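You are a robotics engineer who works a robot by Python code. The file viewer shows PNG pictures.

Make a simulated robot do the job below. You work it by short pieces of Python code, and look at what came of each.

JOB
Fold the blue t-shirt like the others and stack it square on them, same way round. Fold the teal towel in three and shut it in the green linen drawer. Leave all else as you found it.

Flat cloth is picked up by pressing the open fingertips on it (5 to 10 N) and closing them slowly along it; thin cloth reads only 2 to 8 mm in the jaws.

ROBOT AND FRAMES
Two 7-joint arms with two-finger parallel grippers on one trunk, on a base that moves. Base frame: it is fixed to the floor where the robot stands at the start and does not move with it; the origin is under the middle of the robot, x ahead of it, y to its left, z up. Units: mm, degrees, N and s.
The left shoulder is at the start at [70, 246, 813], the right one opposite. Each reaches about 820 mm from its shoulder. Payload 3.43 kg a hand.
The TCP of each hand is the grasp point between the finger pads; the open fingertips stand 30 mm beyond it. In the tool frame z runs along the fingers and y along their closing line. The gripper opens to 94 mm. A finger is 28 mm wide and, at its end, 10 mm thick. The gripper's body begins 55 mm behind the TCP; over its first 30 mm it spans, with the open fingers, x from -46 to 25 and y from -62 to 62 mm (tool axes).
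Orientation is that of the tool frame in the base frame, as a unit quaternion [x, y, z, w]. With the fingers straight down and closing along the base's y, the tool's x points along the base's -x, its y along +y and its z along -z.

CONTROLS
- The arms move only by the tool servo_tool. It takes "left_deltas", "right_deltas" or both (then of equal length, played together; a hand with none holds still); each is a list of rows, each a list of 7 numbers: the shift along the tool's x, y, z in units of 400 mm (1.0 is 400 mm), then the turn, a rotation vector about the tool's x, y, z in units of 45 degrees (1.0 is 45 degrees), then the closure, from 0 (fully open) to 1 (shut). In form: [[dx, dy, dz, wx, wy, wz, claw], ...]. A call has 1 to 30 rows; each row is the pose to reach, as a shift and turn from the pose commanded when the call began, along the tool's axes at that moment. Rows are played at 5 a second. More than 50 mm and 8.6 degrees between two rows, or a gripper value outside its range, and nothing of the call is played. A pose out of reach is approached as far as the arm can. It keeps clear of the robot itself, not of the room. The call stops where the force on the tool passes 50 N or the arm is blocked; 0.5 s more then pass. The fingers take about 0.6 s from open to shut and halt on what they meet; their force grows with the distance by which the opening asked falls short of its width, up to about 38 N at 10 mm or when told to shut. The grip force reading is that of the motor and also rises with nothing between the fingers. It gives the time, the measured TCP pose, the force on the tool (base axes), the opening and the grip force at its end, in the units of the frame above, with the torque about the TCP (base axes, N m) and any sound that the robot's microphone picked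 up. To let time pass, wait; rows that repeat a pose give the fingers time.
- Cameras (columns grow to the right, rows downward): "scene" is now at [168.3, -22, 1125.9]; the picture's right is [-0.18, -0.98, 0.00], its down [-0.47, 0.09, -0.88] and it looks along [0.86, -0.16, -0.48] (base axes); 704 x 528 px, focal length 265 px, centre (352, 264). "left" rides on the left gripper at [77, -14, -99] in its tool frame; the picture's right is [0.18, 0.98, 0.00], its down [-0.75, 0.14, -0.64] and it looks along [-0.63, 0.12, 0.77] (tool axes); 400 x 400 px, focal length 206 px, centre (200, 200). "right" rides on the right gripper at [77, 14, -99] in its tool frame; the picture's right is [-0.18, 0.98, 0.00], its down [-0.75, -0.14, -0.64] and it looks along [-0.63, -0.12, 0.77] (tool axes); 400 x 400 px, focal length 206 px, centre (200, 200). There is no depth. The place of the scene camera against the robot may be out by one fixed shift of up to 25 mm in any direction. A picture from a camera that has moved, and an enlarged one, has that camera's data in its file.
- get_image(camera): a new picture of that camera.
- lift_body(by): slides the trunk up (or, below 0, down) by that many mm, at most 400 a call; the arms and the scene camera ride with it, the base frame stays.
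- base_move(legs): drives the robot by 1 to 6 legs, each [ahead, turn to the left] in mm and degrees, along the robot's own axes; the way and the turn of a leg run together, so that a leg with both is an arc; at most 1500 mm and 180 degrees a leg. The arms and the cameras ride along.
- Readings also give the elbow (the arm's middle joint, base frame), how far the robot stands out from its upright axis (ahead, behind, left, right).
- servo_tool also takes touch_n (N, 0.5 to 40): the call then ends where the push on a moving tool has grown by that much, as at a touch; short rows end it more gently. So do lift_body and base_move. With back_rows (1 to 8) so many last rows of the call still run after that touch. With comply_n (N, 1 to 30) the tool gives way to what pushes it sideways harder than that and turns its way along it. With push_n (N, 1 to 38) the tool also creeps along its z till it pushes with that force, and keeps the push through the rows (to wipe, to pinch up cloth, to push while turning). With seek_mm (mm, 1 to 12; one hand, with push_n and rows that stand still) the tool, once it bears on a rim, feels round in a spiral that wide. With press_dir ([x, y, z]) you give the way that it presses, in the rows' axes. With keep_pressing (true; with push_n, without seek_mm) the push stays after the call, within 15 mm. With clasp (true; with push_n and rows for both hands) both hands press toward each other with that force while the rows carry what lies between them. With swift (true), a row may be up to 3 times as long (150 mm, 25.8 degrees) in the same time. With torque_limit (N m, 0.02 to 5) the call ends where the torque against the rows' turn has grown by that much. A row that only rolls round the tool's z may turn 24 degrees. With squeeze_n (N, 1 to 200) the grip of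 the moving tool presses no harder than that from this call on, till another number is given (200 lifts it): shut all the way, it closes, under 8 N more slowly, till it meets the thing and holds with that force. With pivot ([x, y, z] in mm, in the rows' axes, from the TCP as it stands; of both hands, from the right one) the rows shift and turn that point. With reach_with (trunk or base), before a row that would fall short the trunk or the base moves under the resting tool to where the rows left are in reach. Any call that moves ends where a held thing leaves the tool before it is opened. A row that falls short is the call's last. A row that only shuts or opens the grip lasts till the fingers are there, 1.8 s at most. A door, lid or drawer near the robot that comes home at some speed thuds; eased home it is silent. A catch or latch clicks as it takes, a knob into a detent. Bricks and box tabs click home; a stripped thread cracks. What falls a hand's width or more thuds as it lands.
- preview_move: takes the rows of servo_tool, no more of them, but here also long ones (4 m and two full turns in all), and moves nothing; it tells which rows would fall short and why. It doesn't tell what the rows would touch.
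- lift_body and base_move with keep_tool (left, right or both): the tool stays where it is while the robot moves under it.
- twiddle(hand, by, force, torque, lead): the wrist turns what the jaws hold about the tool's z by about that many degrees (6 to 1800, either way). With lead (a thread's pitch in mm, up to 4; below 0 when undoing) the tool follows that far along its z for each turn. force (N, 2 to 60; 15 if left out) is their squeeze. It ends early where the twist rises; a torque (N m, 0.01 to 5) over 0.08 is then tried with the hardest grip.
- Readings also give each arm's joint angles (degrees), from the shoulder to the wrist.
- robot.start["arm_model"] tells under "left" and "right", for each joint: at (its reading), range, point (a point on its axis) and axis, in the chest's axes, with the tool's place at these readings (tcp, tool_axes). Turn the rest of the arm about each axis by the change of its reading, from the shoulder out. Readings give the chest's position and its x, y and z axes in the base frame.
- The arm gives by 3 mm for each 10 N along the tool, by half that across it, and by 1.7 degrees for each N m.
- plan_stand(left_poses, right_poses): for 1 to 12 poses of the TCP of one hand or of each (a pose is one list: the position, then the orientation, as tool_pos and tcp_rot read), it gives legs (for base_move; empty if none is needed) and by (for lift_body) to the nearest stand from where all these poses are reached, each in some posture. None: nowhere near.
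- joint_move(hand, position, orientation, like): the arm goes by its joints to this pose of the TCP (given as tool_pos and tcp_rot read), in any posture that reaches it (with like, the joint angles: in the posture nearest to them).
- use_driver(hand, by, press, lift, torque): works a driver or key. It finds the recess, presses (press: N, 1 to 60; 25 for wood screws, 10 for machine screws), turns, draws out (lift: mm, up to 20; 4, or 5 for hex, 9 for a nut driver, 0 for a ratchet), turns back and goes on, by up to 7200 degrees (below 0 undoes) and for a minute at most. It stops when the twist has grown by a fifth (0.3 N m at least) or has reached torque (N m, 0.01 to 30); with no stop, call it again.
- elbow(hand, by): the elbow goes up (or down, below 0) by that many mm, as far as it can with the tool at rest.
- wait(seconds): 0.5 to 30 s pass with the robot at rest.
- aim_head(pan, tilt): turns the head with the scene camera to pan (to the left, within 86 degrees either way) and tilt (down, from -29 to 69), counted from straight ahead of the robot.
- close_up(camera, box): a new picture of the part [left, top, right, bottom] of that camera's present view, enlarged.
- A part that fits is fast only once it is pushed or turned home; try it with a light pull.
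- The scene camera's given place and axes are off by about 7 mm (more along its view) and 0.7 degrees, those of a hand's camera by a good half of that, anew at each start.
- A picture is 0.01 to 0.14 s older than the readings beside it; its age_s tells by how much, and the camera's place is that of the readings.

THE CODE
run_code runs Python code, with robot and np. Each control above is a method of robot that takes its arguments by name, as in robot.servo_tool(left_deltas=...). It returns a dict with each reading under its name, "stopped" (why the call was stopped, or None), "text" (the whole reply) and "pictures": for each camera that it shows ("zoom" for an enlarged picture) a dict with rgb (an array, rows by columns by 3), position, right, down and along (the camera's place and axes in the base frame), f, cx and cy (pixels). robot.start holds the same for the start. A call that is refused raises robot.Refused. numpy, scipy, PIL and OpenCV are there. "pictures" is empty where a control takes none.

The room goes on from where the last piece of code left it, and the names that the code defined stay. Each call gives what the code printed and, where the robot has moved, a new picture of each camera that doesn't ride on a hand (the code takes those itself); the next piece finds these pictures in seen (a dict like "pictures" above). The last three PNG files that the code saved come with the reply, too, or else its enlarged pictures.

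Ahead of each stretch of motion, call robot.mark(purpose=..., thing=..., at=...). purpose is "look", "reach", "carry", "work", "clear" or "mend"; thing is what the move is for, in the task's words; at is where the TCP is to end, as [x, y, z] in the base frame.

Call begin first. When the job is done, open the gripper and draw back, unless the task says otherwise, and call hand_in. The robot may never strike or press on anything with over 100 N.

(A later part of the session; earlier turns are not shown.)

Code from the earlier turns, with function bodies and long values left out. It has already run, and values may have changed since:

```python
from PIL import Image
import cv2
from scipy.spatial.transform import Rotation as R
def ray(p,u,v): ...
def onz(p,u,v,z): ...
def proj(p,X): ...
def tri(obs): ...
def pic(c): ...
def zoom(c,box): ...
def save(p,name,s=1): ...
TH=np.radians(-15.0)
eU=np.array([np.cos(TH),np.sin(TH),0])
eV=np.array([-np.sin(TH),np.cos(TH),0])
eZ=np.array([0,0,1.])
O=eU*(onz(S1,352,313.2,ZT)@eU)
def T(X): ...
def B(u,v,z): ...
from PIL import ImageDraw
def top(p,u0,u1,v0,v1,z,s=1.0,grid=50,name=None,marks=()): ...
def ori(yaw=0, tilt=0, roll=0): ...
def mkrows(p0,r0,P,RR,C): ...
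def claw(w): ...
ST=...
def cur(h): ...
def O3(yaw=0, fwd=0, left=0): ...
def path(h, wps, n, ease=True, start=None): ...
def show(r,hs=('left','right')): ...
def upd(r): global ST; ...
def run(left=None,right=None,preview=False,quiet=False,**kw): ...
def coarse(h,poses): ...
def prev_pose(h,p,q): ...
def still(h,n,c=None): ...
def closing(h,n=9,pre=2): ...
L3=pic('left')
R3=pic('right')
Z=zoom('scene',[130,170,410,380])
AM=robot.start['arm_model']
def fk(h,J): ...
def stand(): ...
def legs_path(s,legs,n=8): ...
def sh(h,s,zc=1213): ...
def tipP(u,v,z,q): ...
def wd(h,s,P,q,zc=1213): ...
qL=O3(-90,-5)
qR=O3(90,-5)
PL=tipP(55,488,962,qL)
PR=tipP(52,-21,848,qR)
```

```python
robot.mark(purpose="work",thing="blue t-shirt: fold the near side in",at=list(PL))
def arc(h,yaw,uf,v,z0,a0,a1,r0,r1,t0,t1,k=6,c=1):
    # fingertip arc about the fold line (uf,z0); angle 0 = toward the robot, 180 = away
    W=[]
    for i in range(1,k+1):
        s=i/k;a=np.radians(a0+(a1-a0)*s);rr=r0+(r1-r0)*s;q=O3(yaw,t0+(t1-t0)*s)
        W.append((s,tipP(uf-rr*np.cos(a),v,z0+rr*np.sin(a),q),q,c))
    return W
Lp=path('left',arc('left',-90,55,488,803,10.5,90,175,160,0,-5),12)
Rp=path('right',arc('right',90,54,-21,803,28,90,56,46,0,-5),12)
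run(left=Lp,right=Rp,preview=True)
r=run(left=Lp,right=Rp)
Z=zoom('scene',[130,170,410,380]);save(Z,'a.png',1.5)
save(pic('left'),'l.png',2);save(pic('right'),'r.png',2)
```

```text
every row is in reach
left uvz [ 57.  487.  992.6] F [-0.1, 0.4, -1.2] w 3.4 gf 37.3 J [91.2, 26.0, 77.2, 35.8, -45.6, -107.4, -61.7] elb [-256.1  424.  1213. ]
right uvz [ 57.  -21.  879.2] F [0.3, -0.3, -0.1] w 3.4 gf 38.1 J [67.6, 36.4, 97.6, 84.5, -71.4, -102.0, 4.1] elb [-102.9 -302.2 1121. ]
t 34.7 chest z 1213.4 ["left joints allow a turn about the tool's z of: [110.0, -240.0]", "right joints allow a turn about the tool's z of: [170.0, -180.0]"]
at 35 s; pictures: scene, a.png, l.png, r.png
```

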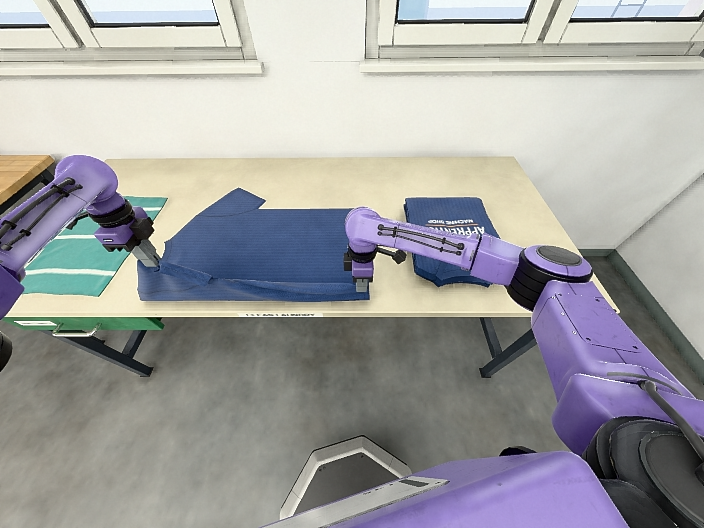

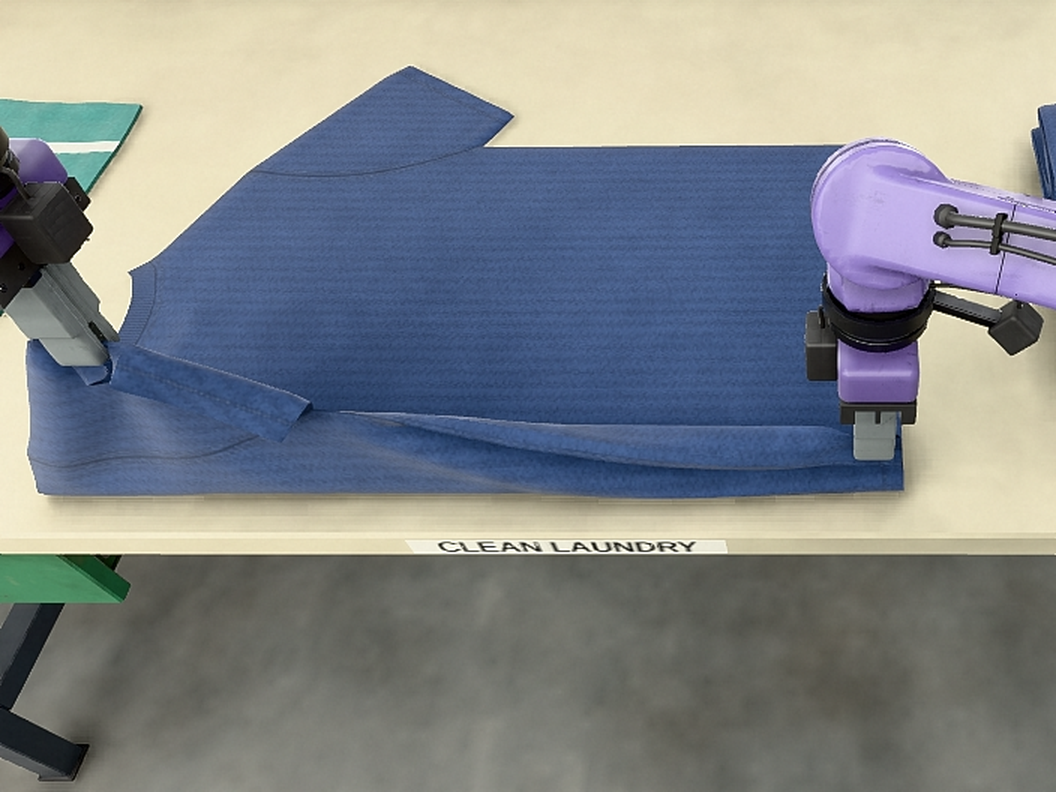

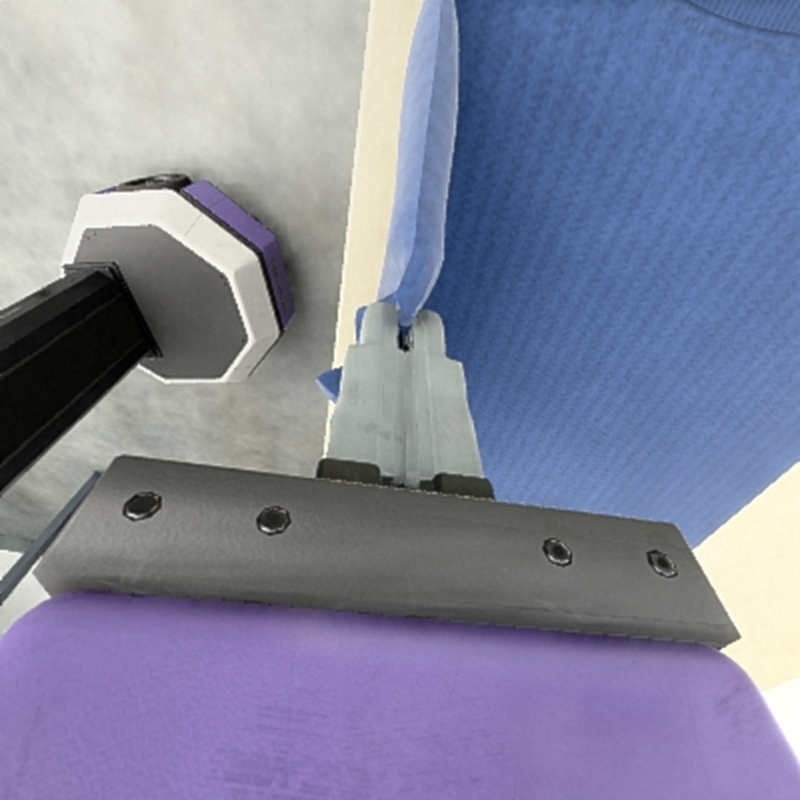

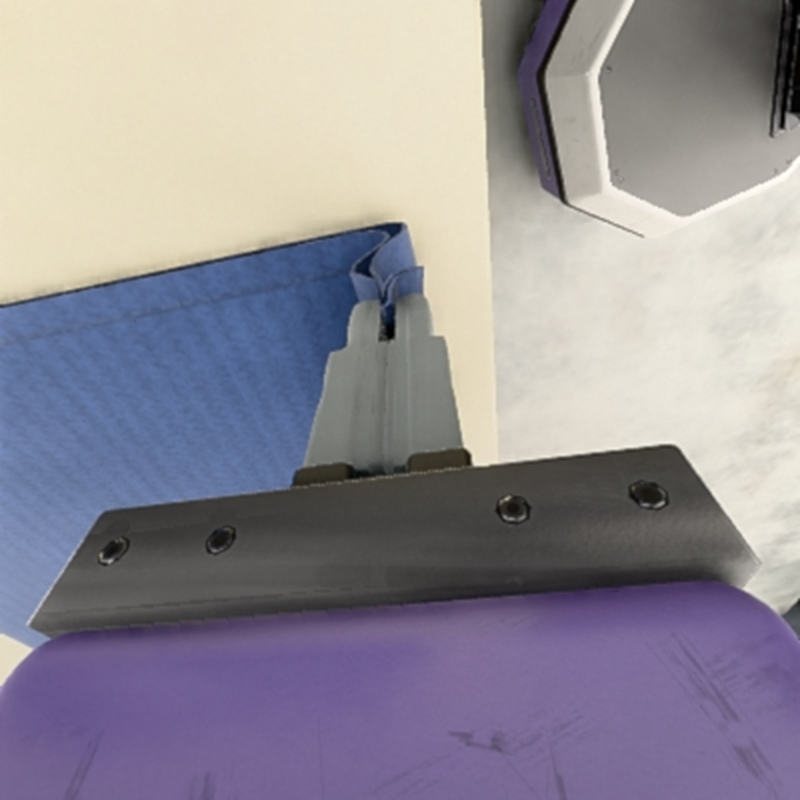

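```python
def side(p,plane,val,a0,a1,z0,z1,s=5,name=None,grid=10):
    # rectify onto a vertical plane: plane='v' -> v=val, horizontal axis u ; plane='u' -> u=val, horizontal axis v
    W=int((a1-a0)*s);H=int((z1-z0)*s)
    A,Zz=np.meshgrid(a0+(np.arange(W)+.5)/s,z1-(np.arange(H)+.5)/s)
    X=O+(A[...,None]*eU+val*eV if plane=='v' else val*eU+A[...,None]*eV)+Zz[...,None]*eZ
    q=proj(p,X.reshape(-1,3)).reshape(H,W,2).astype(np.float32)-0.5
    im=Image.fromarray(cv2.remap(np.ascontiguousarray(p['rgb']),q[...,0],q[...,1],cv2.INTER_CUBIC));d=ImageDraw.Draw(im,'RGBA')
    for a in range(int(np.ceil(a0/grid)*grid),int(a1)+1,grid):
        d.line([(a-a0)*s,0,(a-a0)*s,H],fill=(255,0,0,50));d.text(((a-a0)*s+2,2),str(a),fill=(200,0,0))
    for z in range(int(np.ceil(z0/grid)*grid),int(z1)+1,grid):
        d.line([0,(z1-z)*s,W,(z1-z)*s],fill=(255,0,0,50));d.text((2,(z1-z)*s+2),str(z),fill=(200,0,0))
    if name: im.save(name)
Zr=zoom('right',[140,90,240,190]);save(Zr,'r.png',2)
side(Zr,'v',-44,0,130,780,890,7,'a.png')
top(Z,-50,650,-100,750,803,1.3,name='b.png')
```

```text
at 35 s; pictures: r.png, a.png, b.png
```

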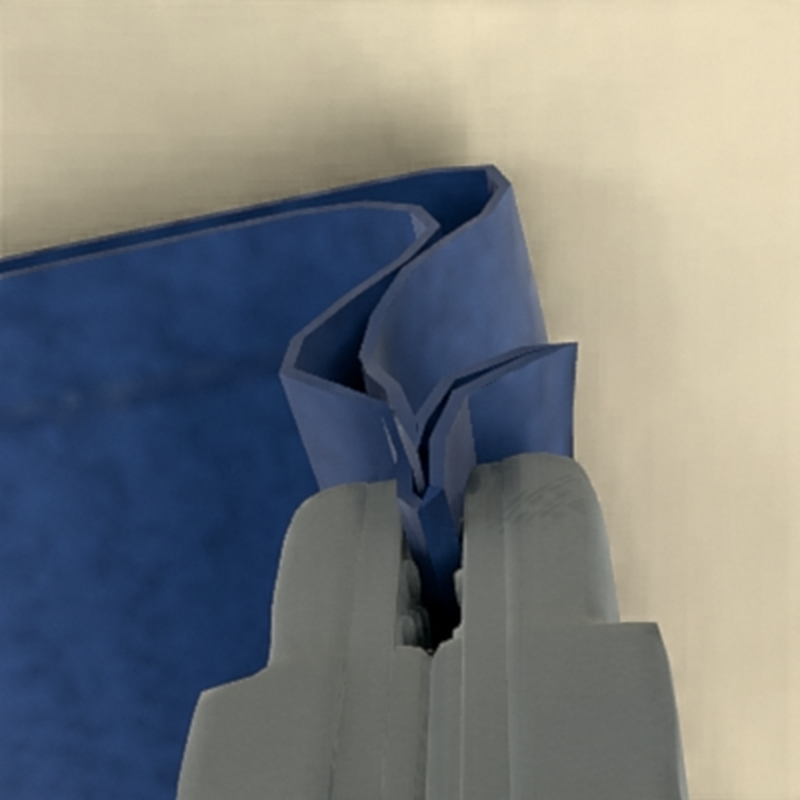

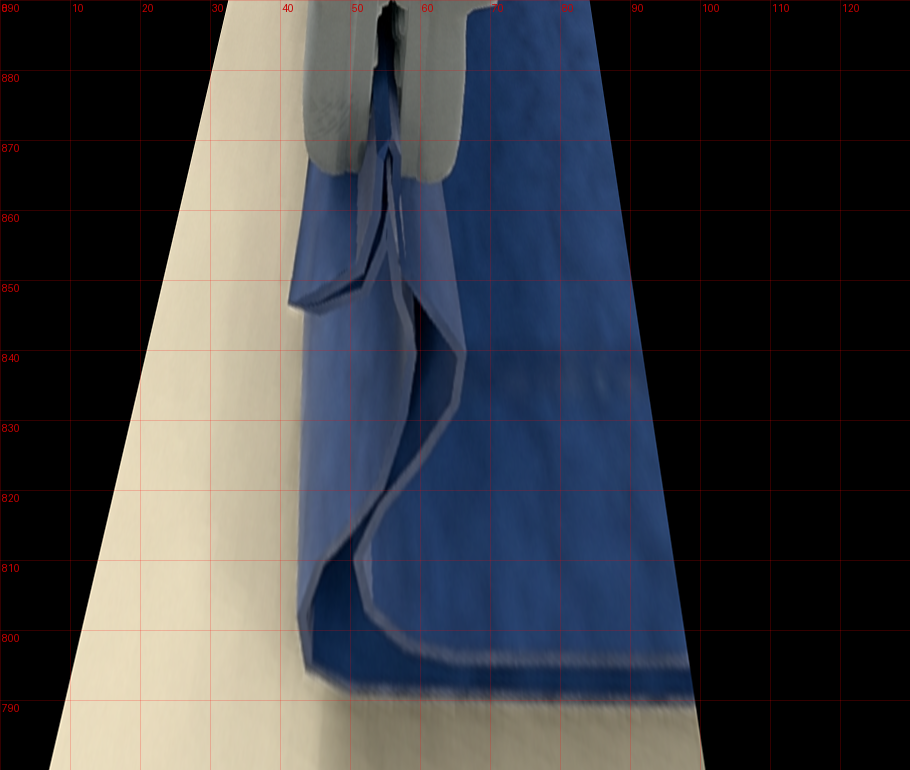

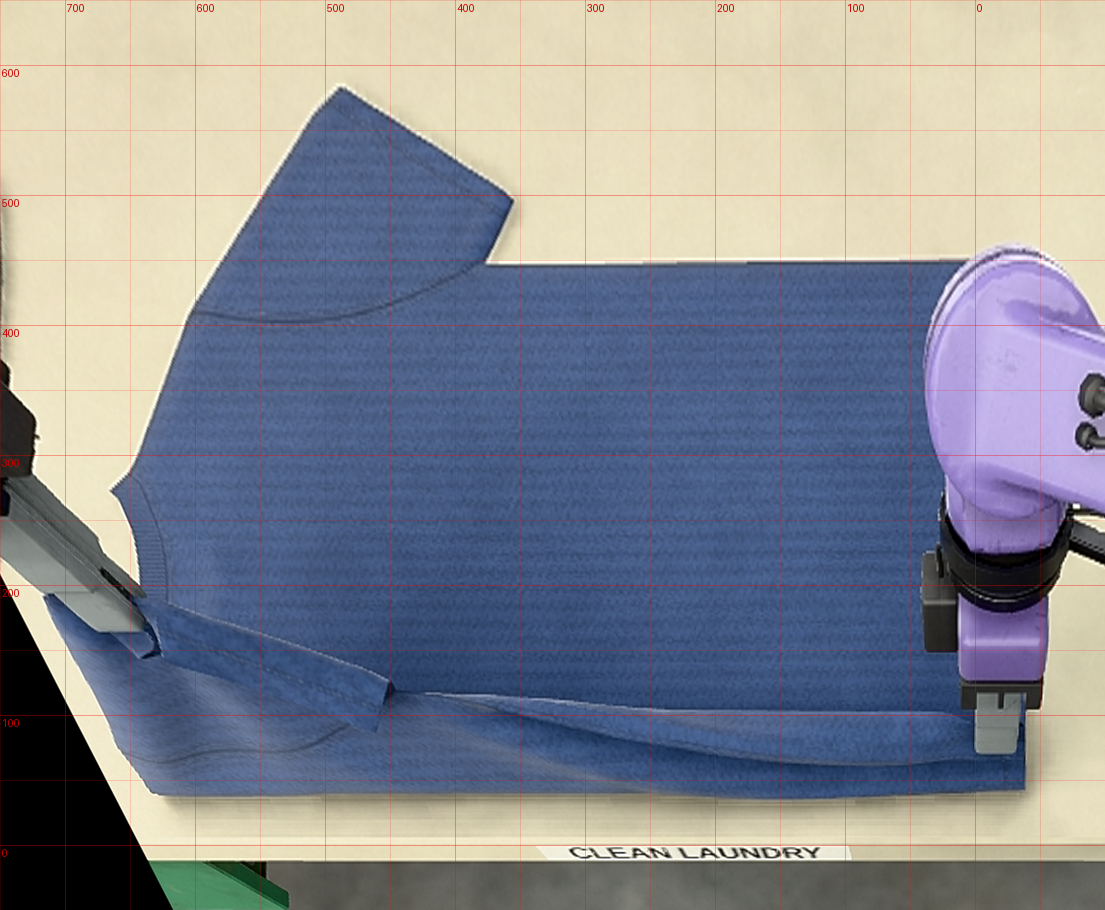

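```python
robot.mark(purpose="work",thing="blue t-shirt: step nearer to finish the near fold",at=list(cur('left')[0]))
r=upd(robot.base_move(legs=[[150,8],[135,-28]],keep_tool='both'));show(r);print(stand())
save(pic('left'),'l.png',2);save(pic('right'),'r.png',2)
```

```text
left uvz [ 53.  487.5 992.8] F [0.6, -0.7, -0.3] w 3.4 gf 38.1 J [103.3, 125.2, 73.8, 139.4, -56.3, -119.8, -29.6] elb [-255.7  573.1 1173. ]
right uvz [ 54.  -20.3 878.5] F [-0.2, -0.9, 0.5] w 3.4 gf 38.2 J [62.3, 37.4, 86.2, 127.8, -81.3, -107.0, 31.1] elb [  27.2 -351.1 1097. ]
t 43.2 chest z 1213.9 []
[-229.9   70.1   -4.4]
at 44 s; pictures: scene, l.png, r.png
```

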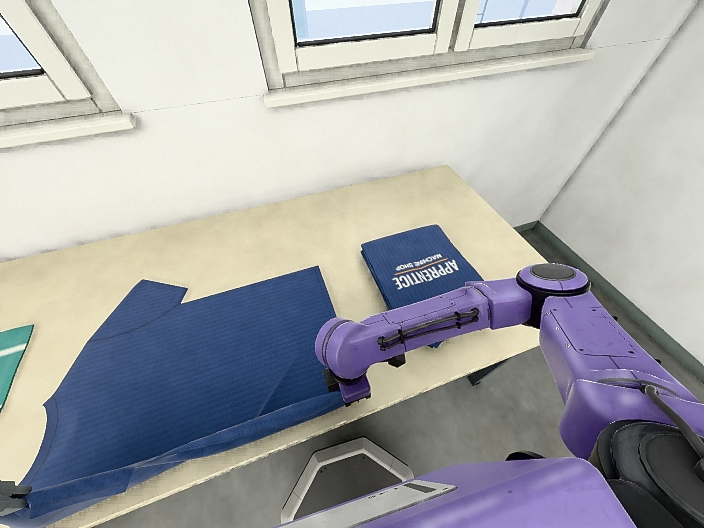

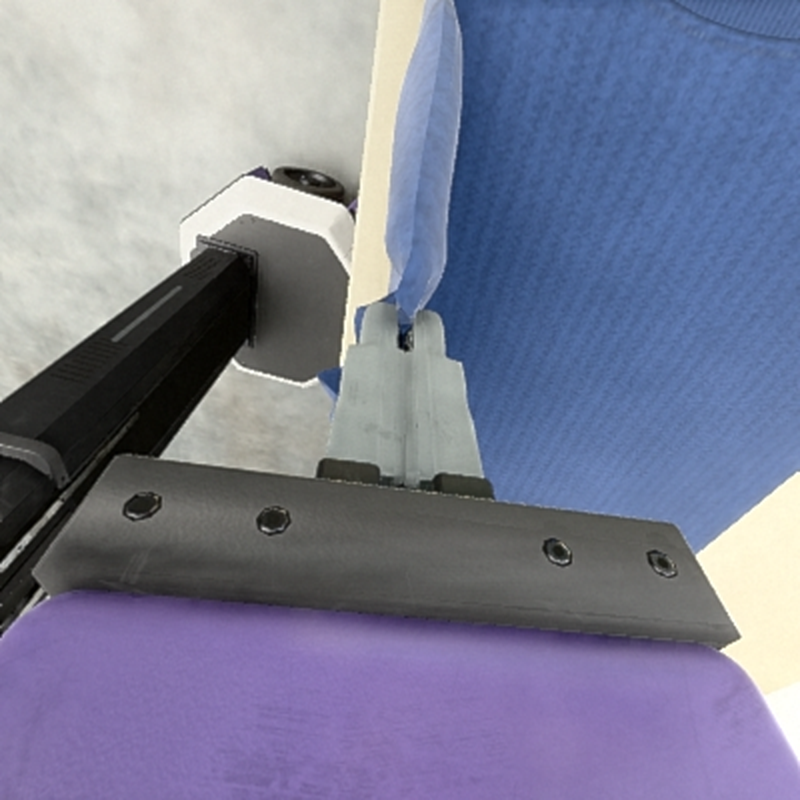

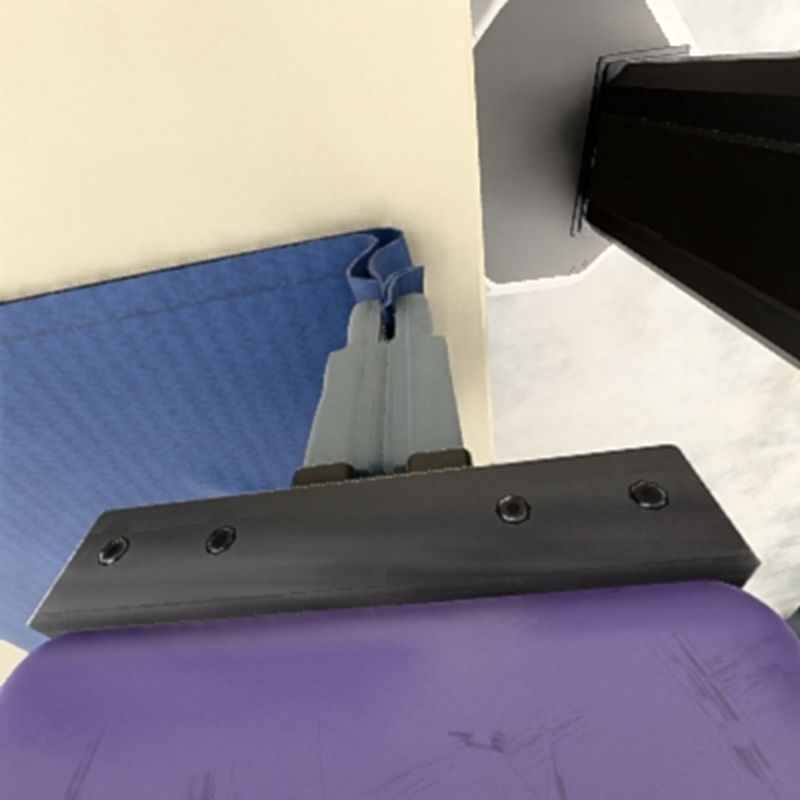

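```python
robot.mark(purpose="look",thing="blue t-shirt",at=list(cur('left')[0]))
r=upd(robot.aim_head(pan=15,tilt=66))
robot.mark(purpose="work",thing="blue t-shirt: fold the near side in",at=list(tipP(226,488,822,O3(-90,-50))))
Lp=path('left',arc('left',-90,55,488,803,90,173.5,162,172,-5,-50),13)
Rp=path('right',arc('right',90,54,-21,803,90,158,50,54,-5,-52),13)
run(left=Lp,right=Rp,preview=True)
print(T(Lp[0][-1]),T(Rp[0][-1]))
```

```text
every row is in reach
[248.9 488.  841.8] [127.7 -21.  841.7]
at 45 s; pictures: scene
```

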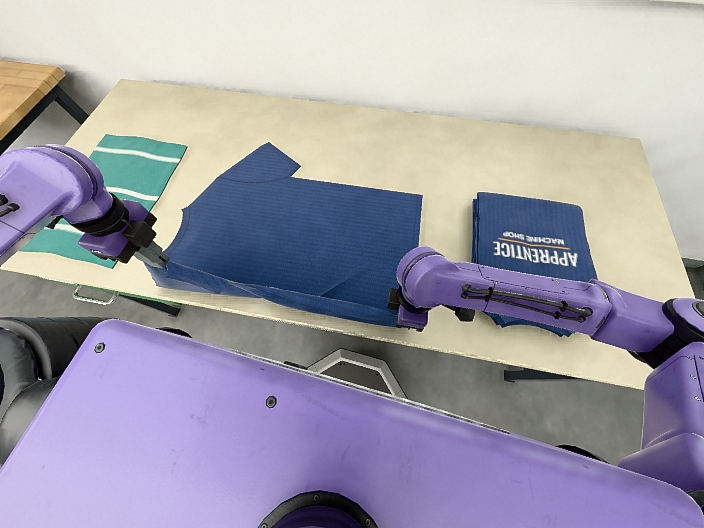

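```python
r=run(left=Lp,right=Rp)
Z=zoom('scene',[130,120,450,360]);save(Z,'a.png',1.5)
save(pic('left'),'l.png',2);save(pic('right'),'r.png',2)
```

```text
left uvz [249.  488.4 841.6] F [2.3, -0.9, -0.8] w 3.4 gf 37.5 J [73.5, 37.5, 61.4, 34.0, -13.4, -137.8, -40.4] elb [ 104.5  446.  1130. ]
right uvz [127.4 -21.2 841.4] F [0.2, -1.2, -1.7] w 3.4 gf 38.6 J [64.3, 16.5, 83.4, 70.1, -22.9, -128.3, 6.8] elb [  72.9 -255.  1086. ]
t 48.5 chest z 1213.0 ["left joints allow a turn about the tool's z of: [150.0, -230.0]", "right joints allow a turn about the tool's z of: [220.0, -210.0]"]
at 48 s; pictures: scene, a.png, l.png, r.png
```

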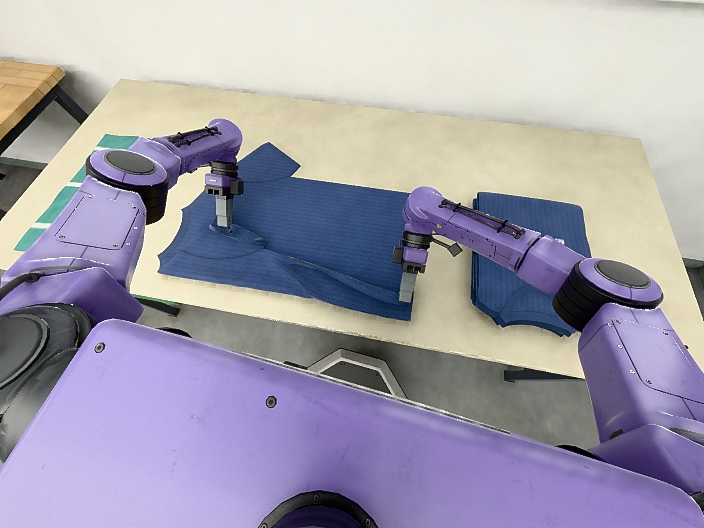

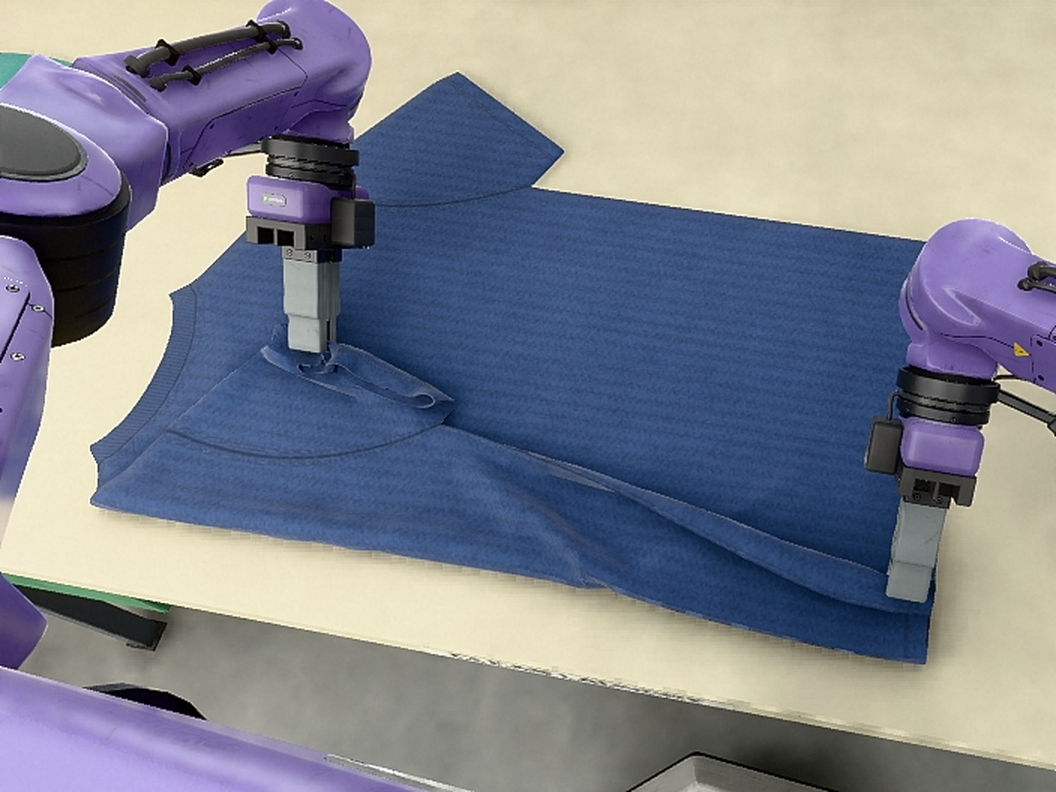

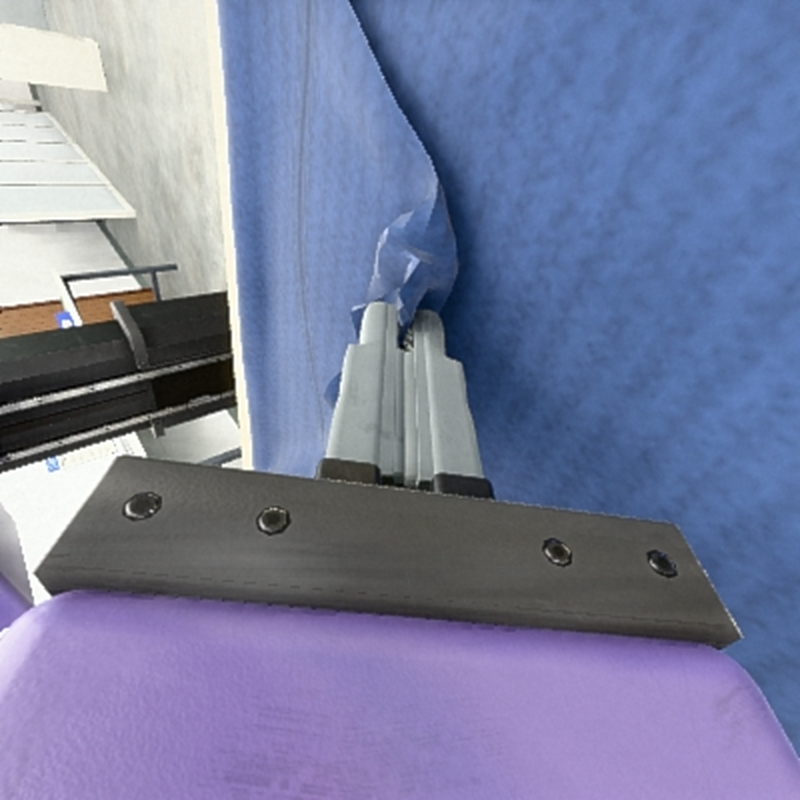

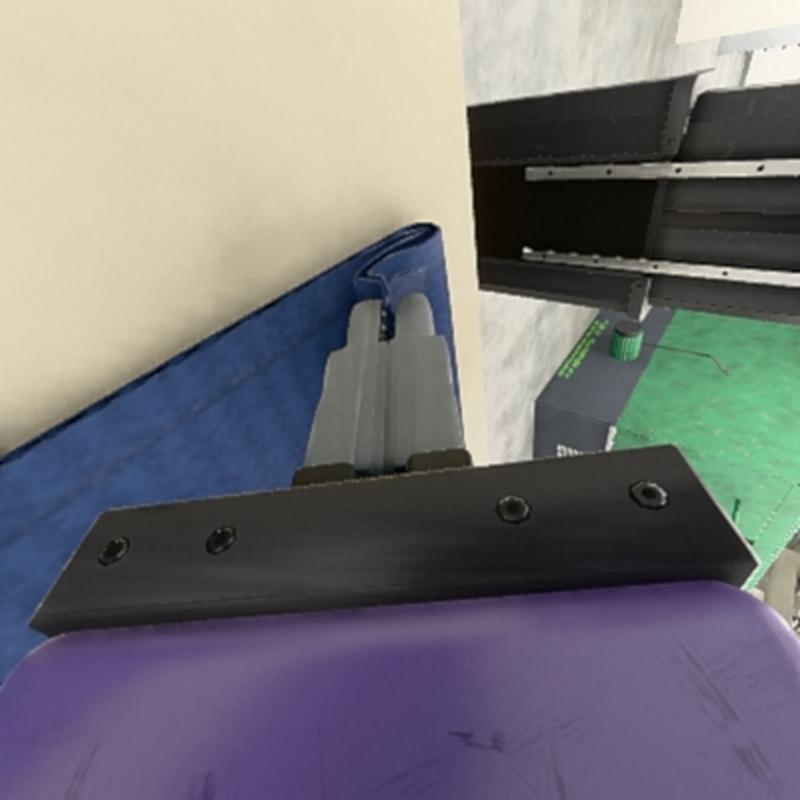

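```python
top(Z,-50,650,-100,750,806,1.5,name='b.png')
Zr=zoom('right',[140,90,240,190]);save(Zr,'r.png',2)
side(Zr,'v',-41,20,150,780,860,7,'a.png')
```

```text
at 48 s; pictures: b.png, r.png, a.png
```

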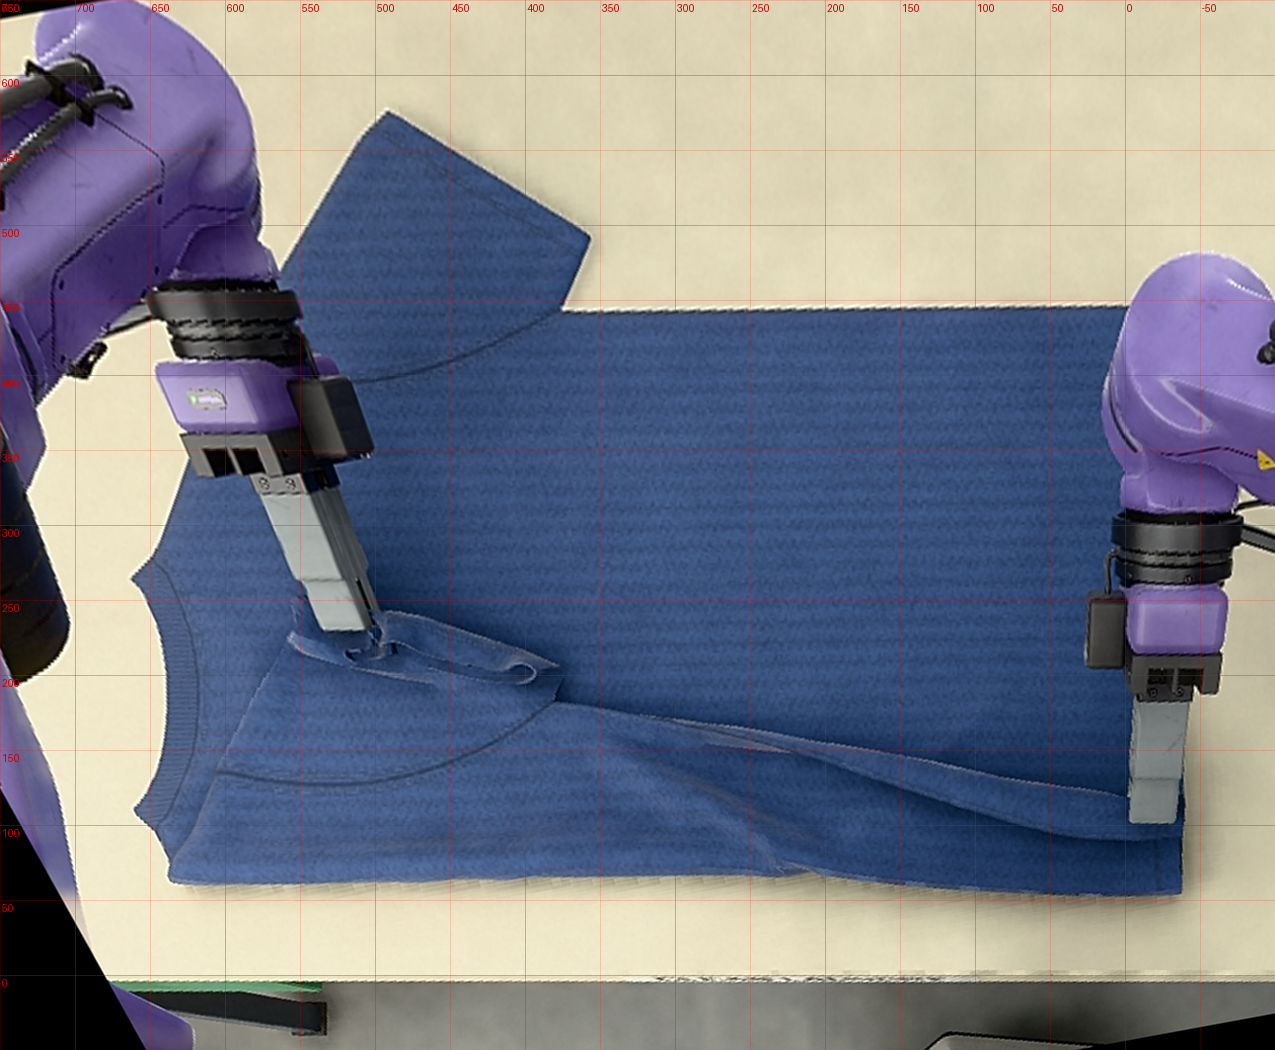

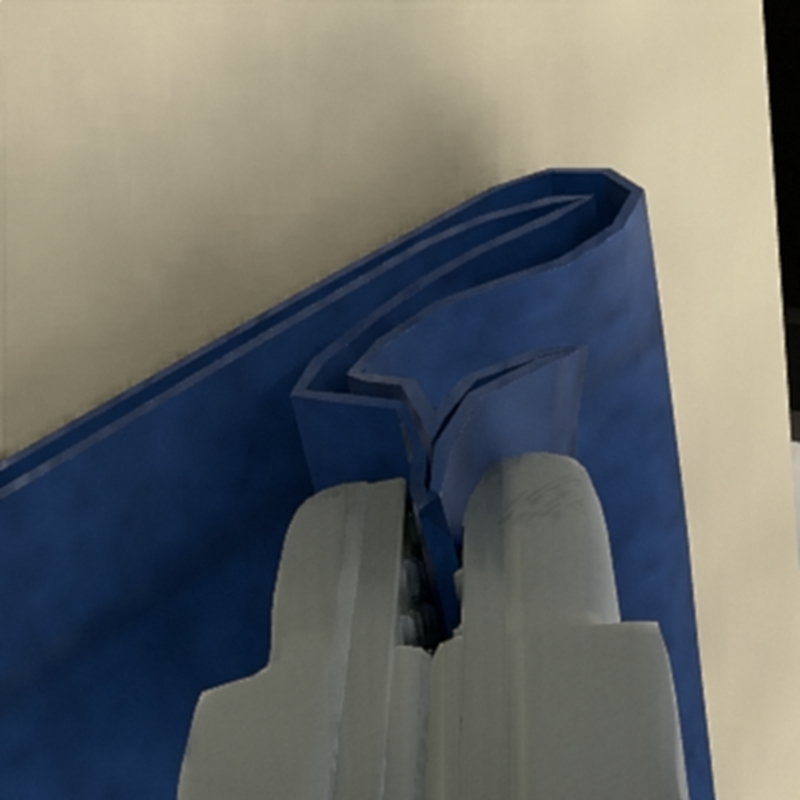

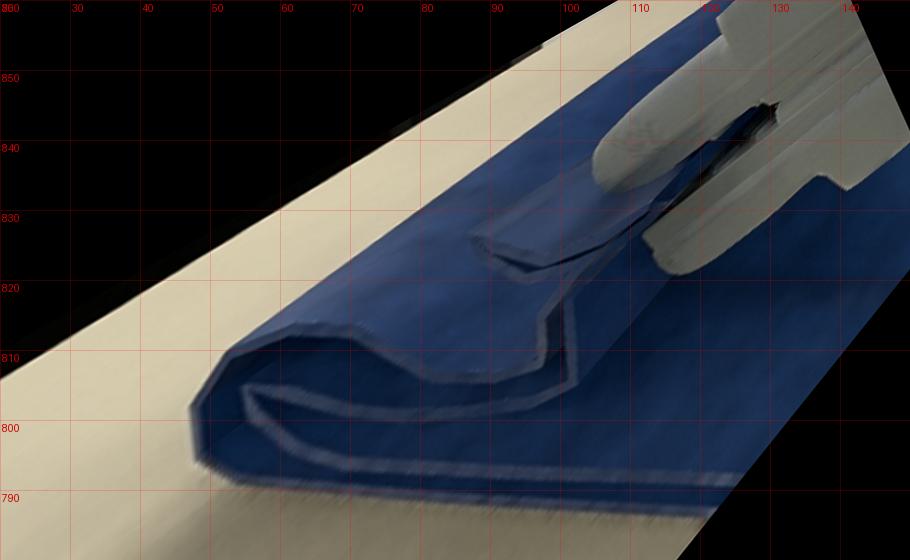

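```python
qL=O3(-90,-50);qR=O3(90,-52)
robot.mark(purpose="work",thing="blue t-shirt: set the near fold to the stack's width",at=list(tipP(203,488,822,qL)))
Lp=path('left',[(0.45,tipP(172,488,872,qL),qL,1),(1,tipP(203,488,822,qL),qL,1)],8)
Rp=path('right',[(0.45,tipP(105,-21,826,qR),qR,1),(1,tipP(110,-21,821,qR),qR,1)],8)
r=run(left=Lp,right=Rp)
Z=zoom('scene',[130,120,450,360]);save(Z,'a.png',1.5)
top(Z,-50,650,-100,750,806,1.5,name='b.png')
```

```text
left uvz [225.7 487.7 842.2] F [2.6, 0.0, -0.3] w 3.4 gf 37.9 J [75.9, 44.8, 61.7, 47.6, -17.8, -133.2, -37.8] elb [  88.9  477.1 1146. ]
right uvz [133.4 -20.4 839.6] F [-0.5, -0.8, -1.2] w 3.4 gf 38.4 J [64.4, 15.2, 83.1, 67.5, -22.6, -128.8, 5.8] elb [  74.5 -249.4 1087. ]
t 50.7 chest z 1214.3 ["left joints allow a turn about the tool's z of: [160.0, -240.0]", "right joints allow a turn about the tool's z of: [220.0, -200.0]"]
at 51 s; pictures: scene, a.png, b.png
```

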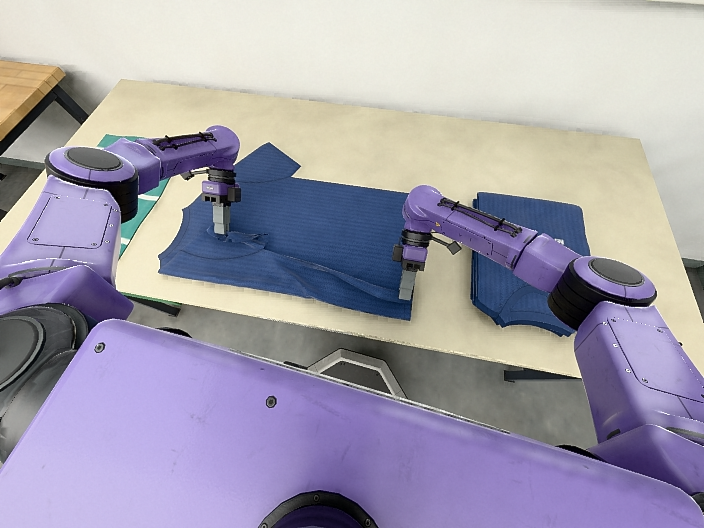

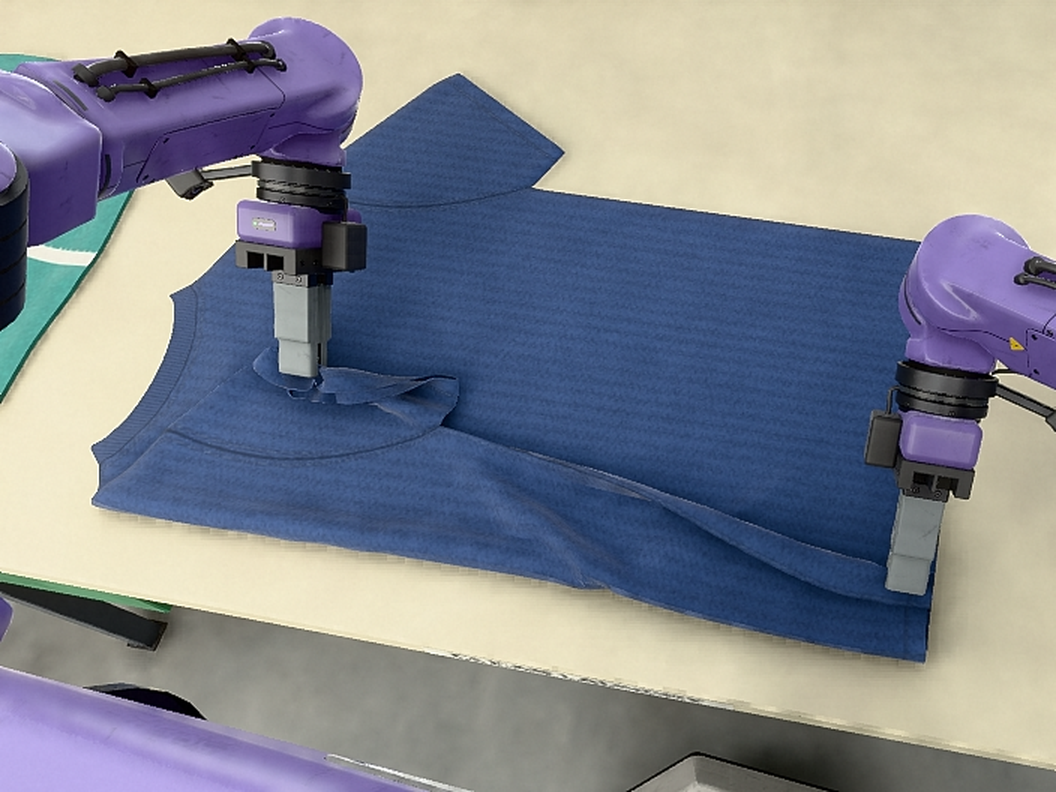

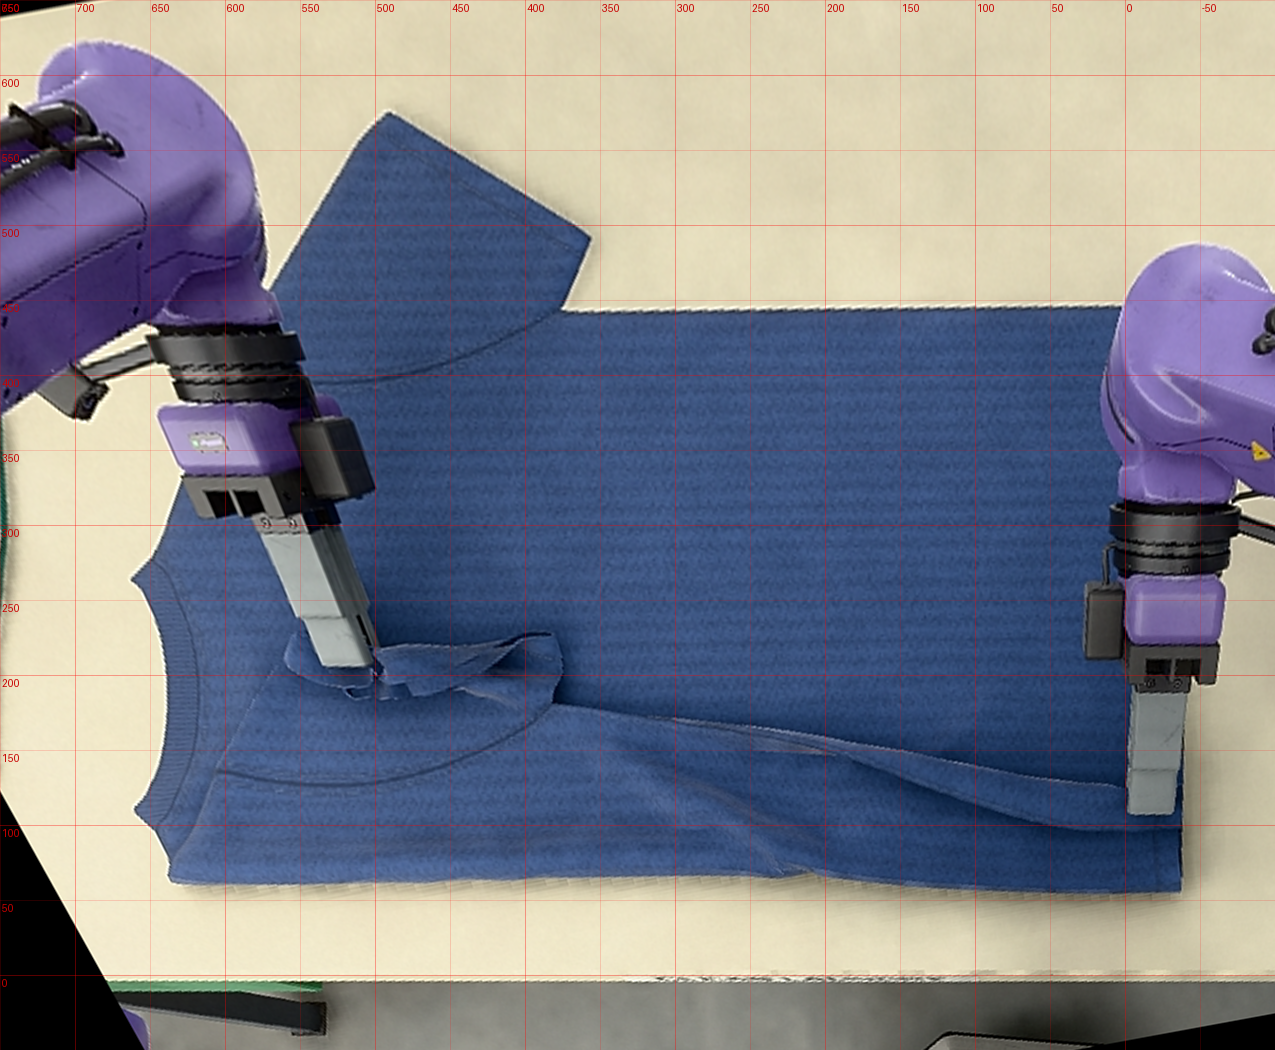

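```python
def upvec(q):
    y=q.apply([0,1,0]);return y if y[2]>0 else -y
robot.mark(purpose="work",thing="blue t-shirt: lay the near sleeve straight",at=list(tipP(232,488,820,qL)))
pl=tipP(232,488,820,qL);pr=tipP(116,-21,819,qR)
r=run(left=path('left',[(1,pl,qL,1)],4),right=path('right',[(1,pr,qR,1)],4),quiet=True)
robot.mark(purpose="clear",thing="blue t-shirt: near side",at=list(B(300,488,930)))
def release(h,p,q,w,back,endp,endq,n):
    u=upvec(q);z=q.apply([0,0,1])
    return path(h,[(0.4,p+u*(w-4)/2,q,claw(w)),(0.7,p+u*(w-4)/2-z*back+eU*8,q,claw(w)),(1,endp,endq,claw(w))],n,ease=False)
Lp=release('left',pl,qL,50,35,B(300,488,925),O3(-90,-38),10)
Rp=release('right',pr,qR,50,35,B(195,-21,925),O3(90,-38),10)
run(left=Lp,right=Rp,preview=True)
r=run(left=Lp,right=Rp)
Z=zoom('scene',[130,120,450,360]);save(Z,'a.png',1.5)
top(Z,-50,650,-100,750,806,1.5,name='b.png')
```

```text
every row is in reach
left uvz [300.1 487.9 925. ] F [2.0, 0.2, -0.5] w 49.4 gf 0.2 J [86.4, 43.3, 63.7, 43.9, -18.0, -136.1, -37.1] elb [ 103.1  470.5 1187. ]
right uvz [194.3 -20.5 925.6] F [-0.6, -0.7, -1.7] w 50.2 gf 0.0 J [75.6, 18.1, 87.3, 74.5, -25.1, -128.7, 9.5] elb [  91.  -264.7 1142.1]
t 54.6 chest z 1214.4 ["left joints allow a turn about the tool's z of: [160.0, -240.0]", "right joints allow a turn about the tool's z of: [220.0, -210.0]"]
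at 55 s; pictures: scene, a.png, b.png
```

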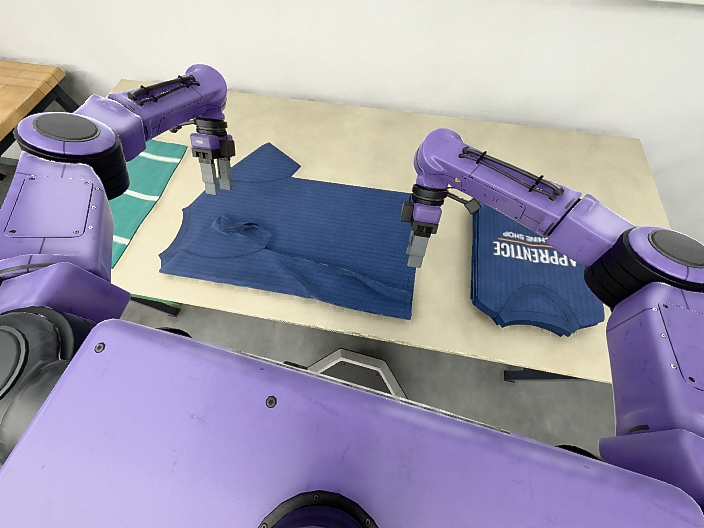

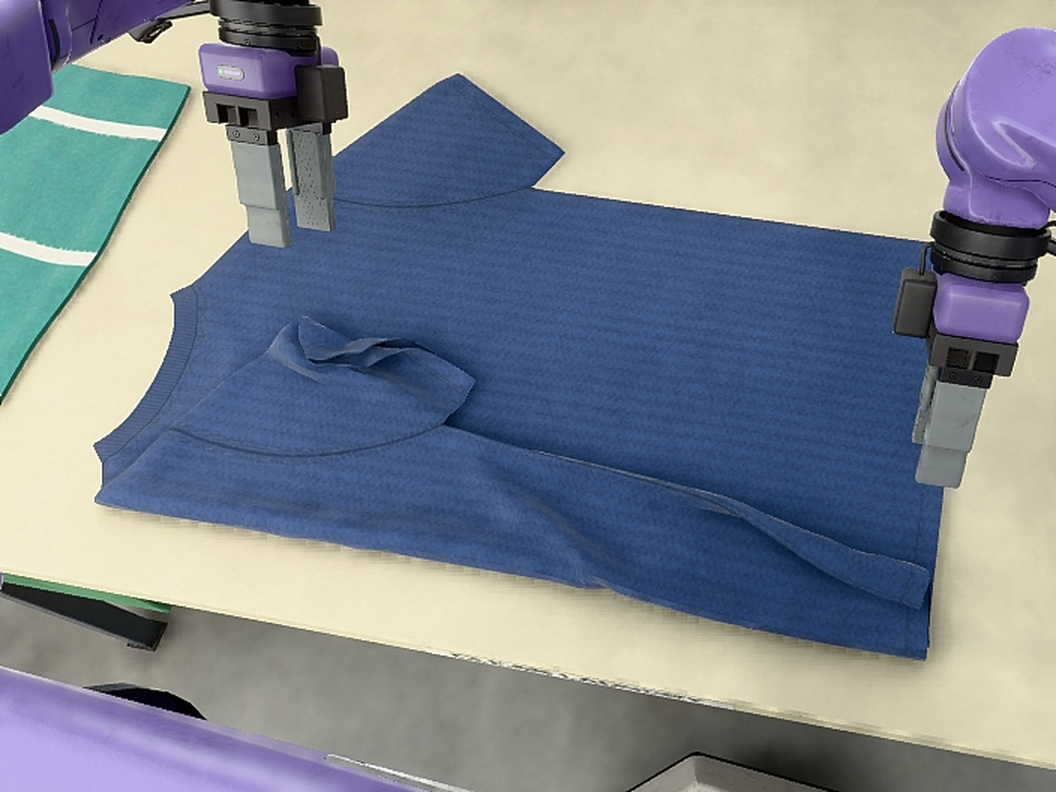

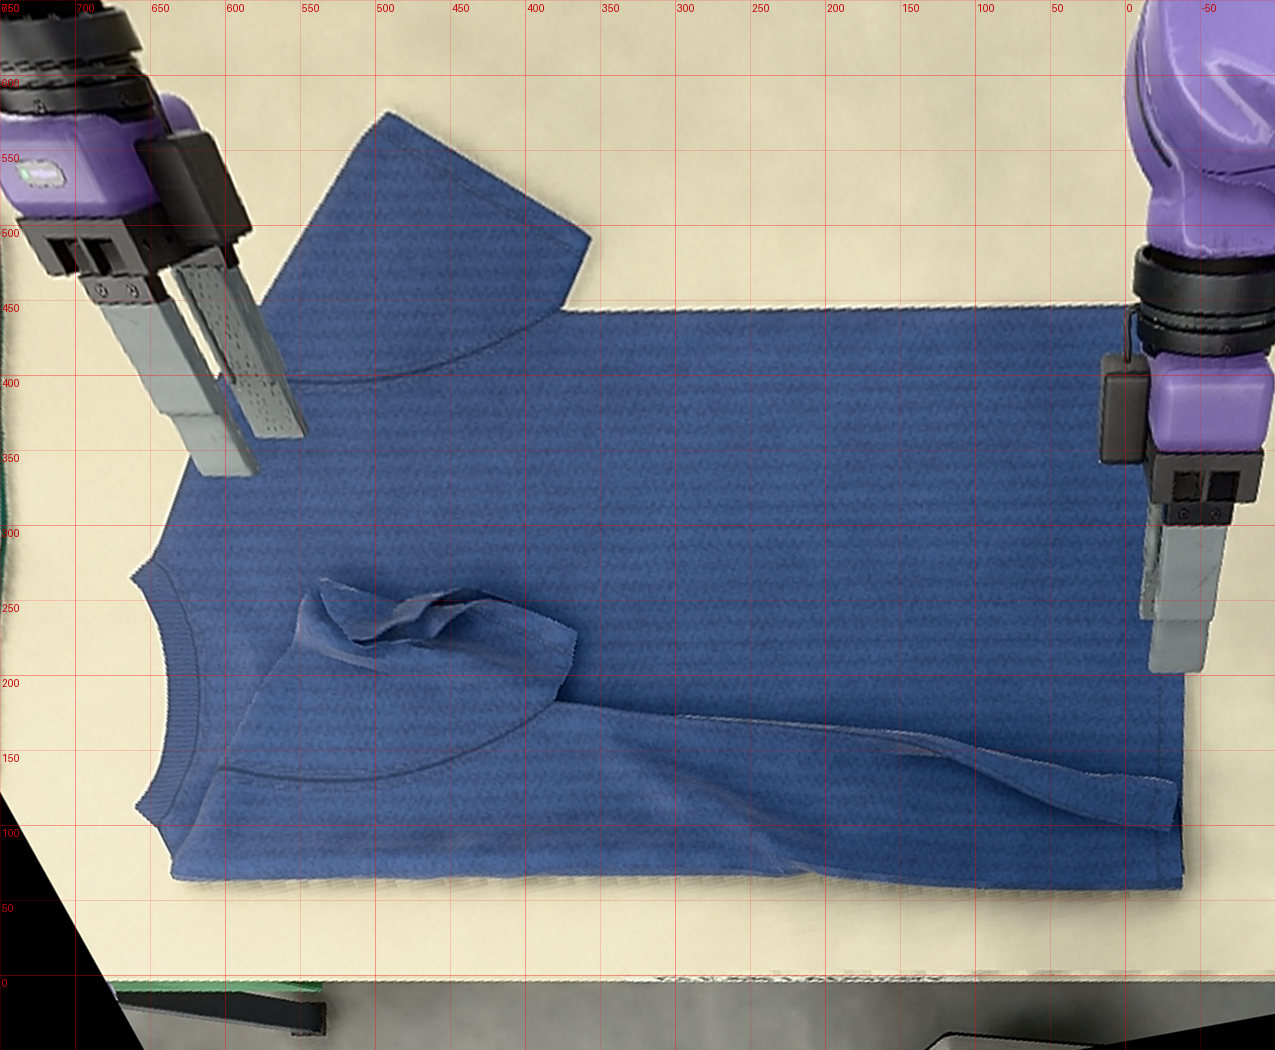

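```python
Za=zoom('scene',[195,195,285,262]);save(Za,'a.png',1.5)
Lh=pic('left');Rh=pic('right')
Zl=zoom('left',[60,40,260,240]);save(Zl,'l.png',2)
Zr=zoom('right',[140,40,340,240]);save(Zr,'r.png',2)
```

```text
at 55 s; pictures: a.png, l.png, r.png
```

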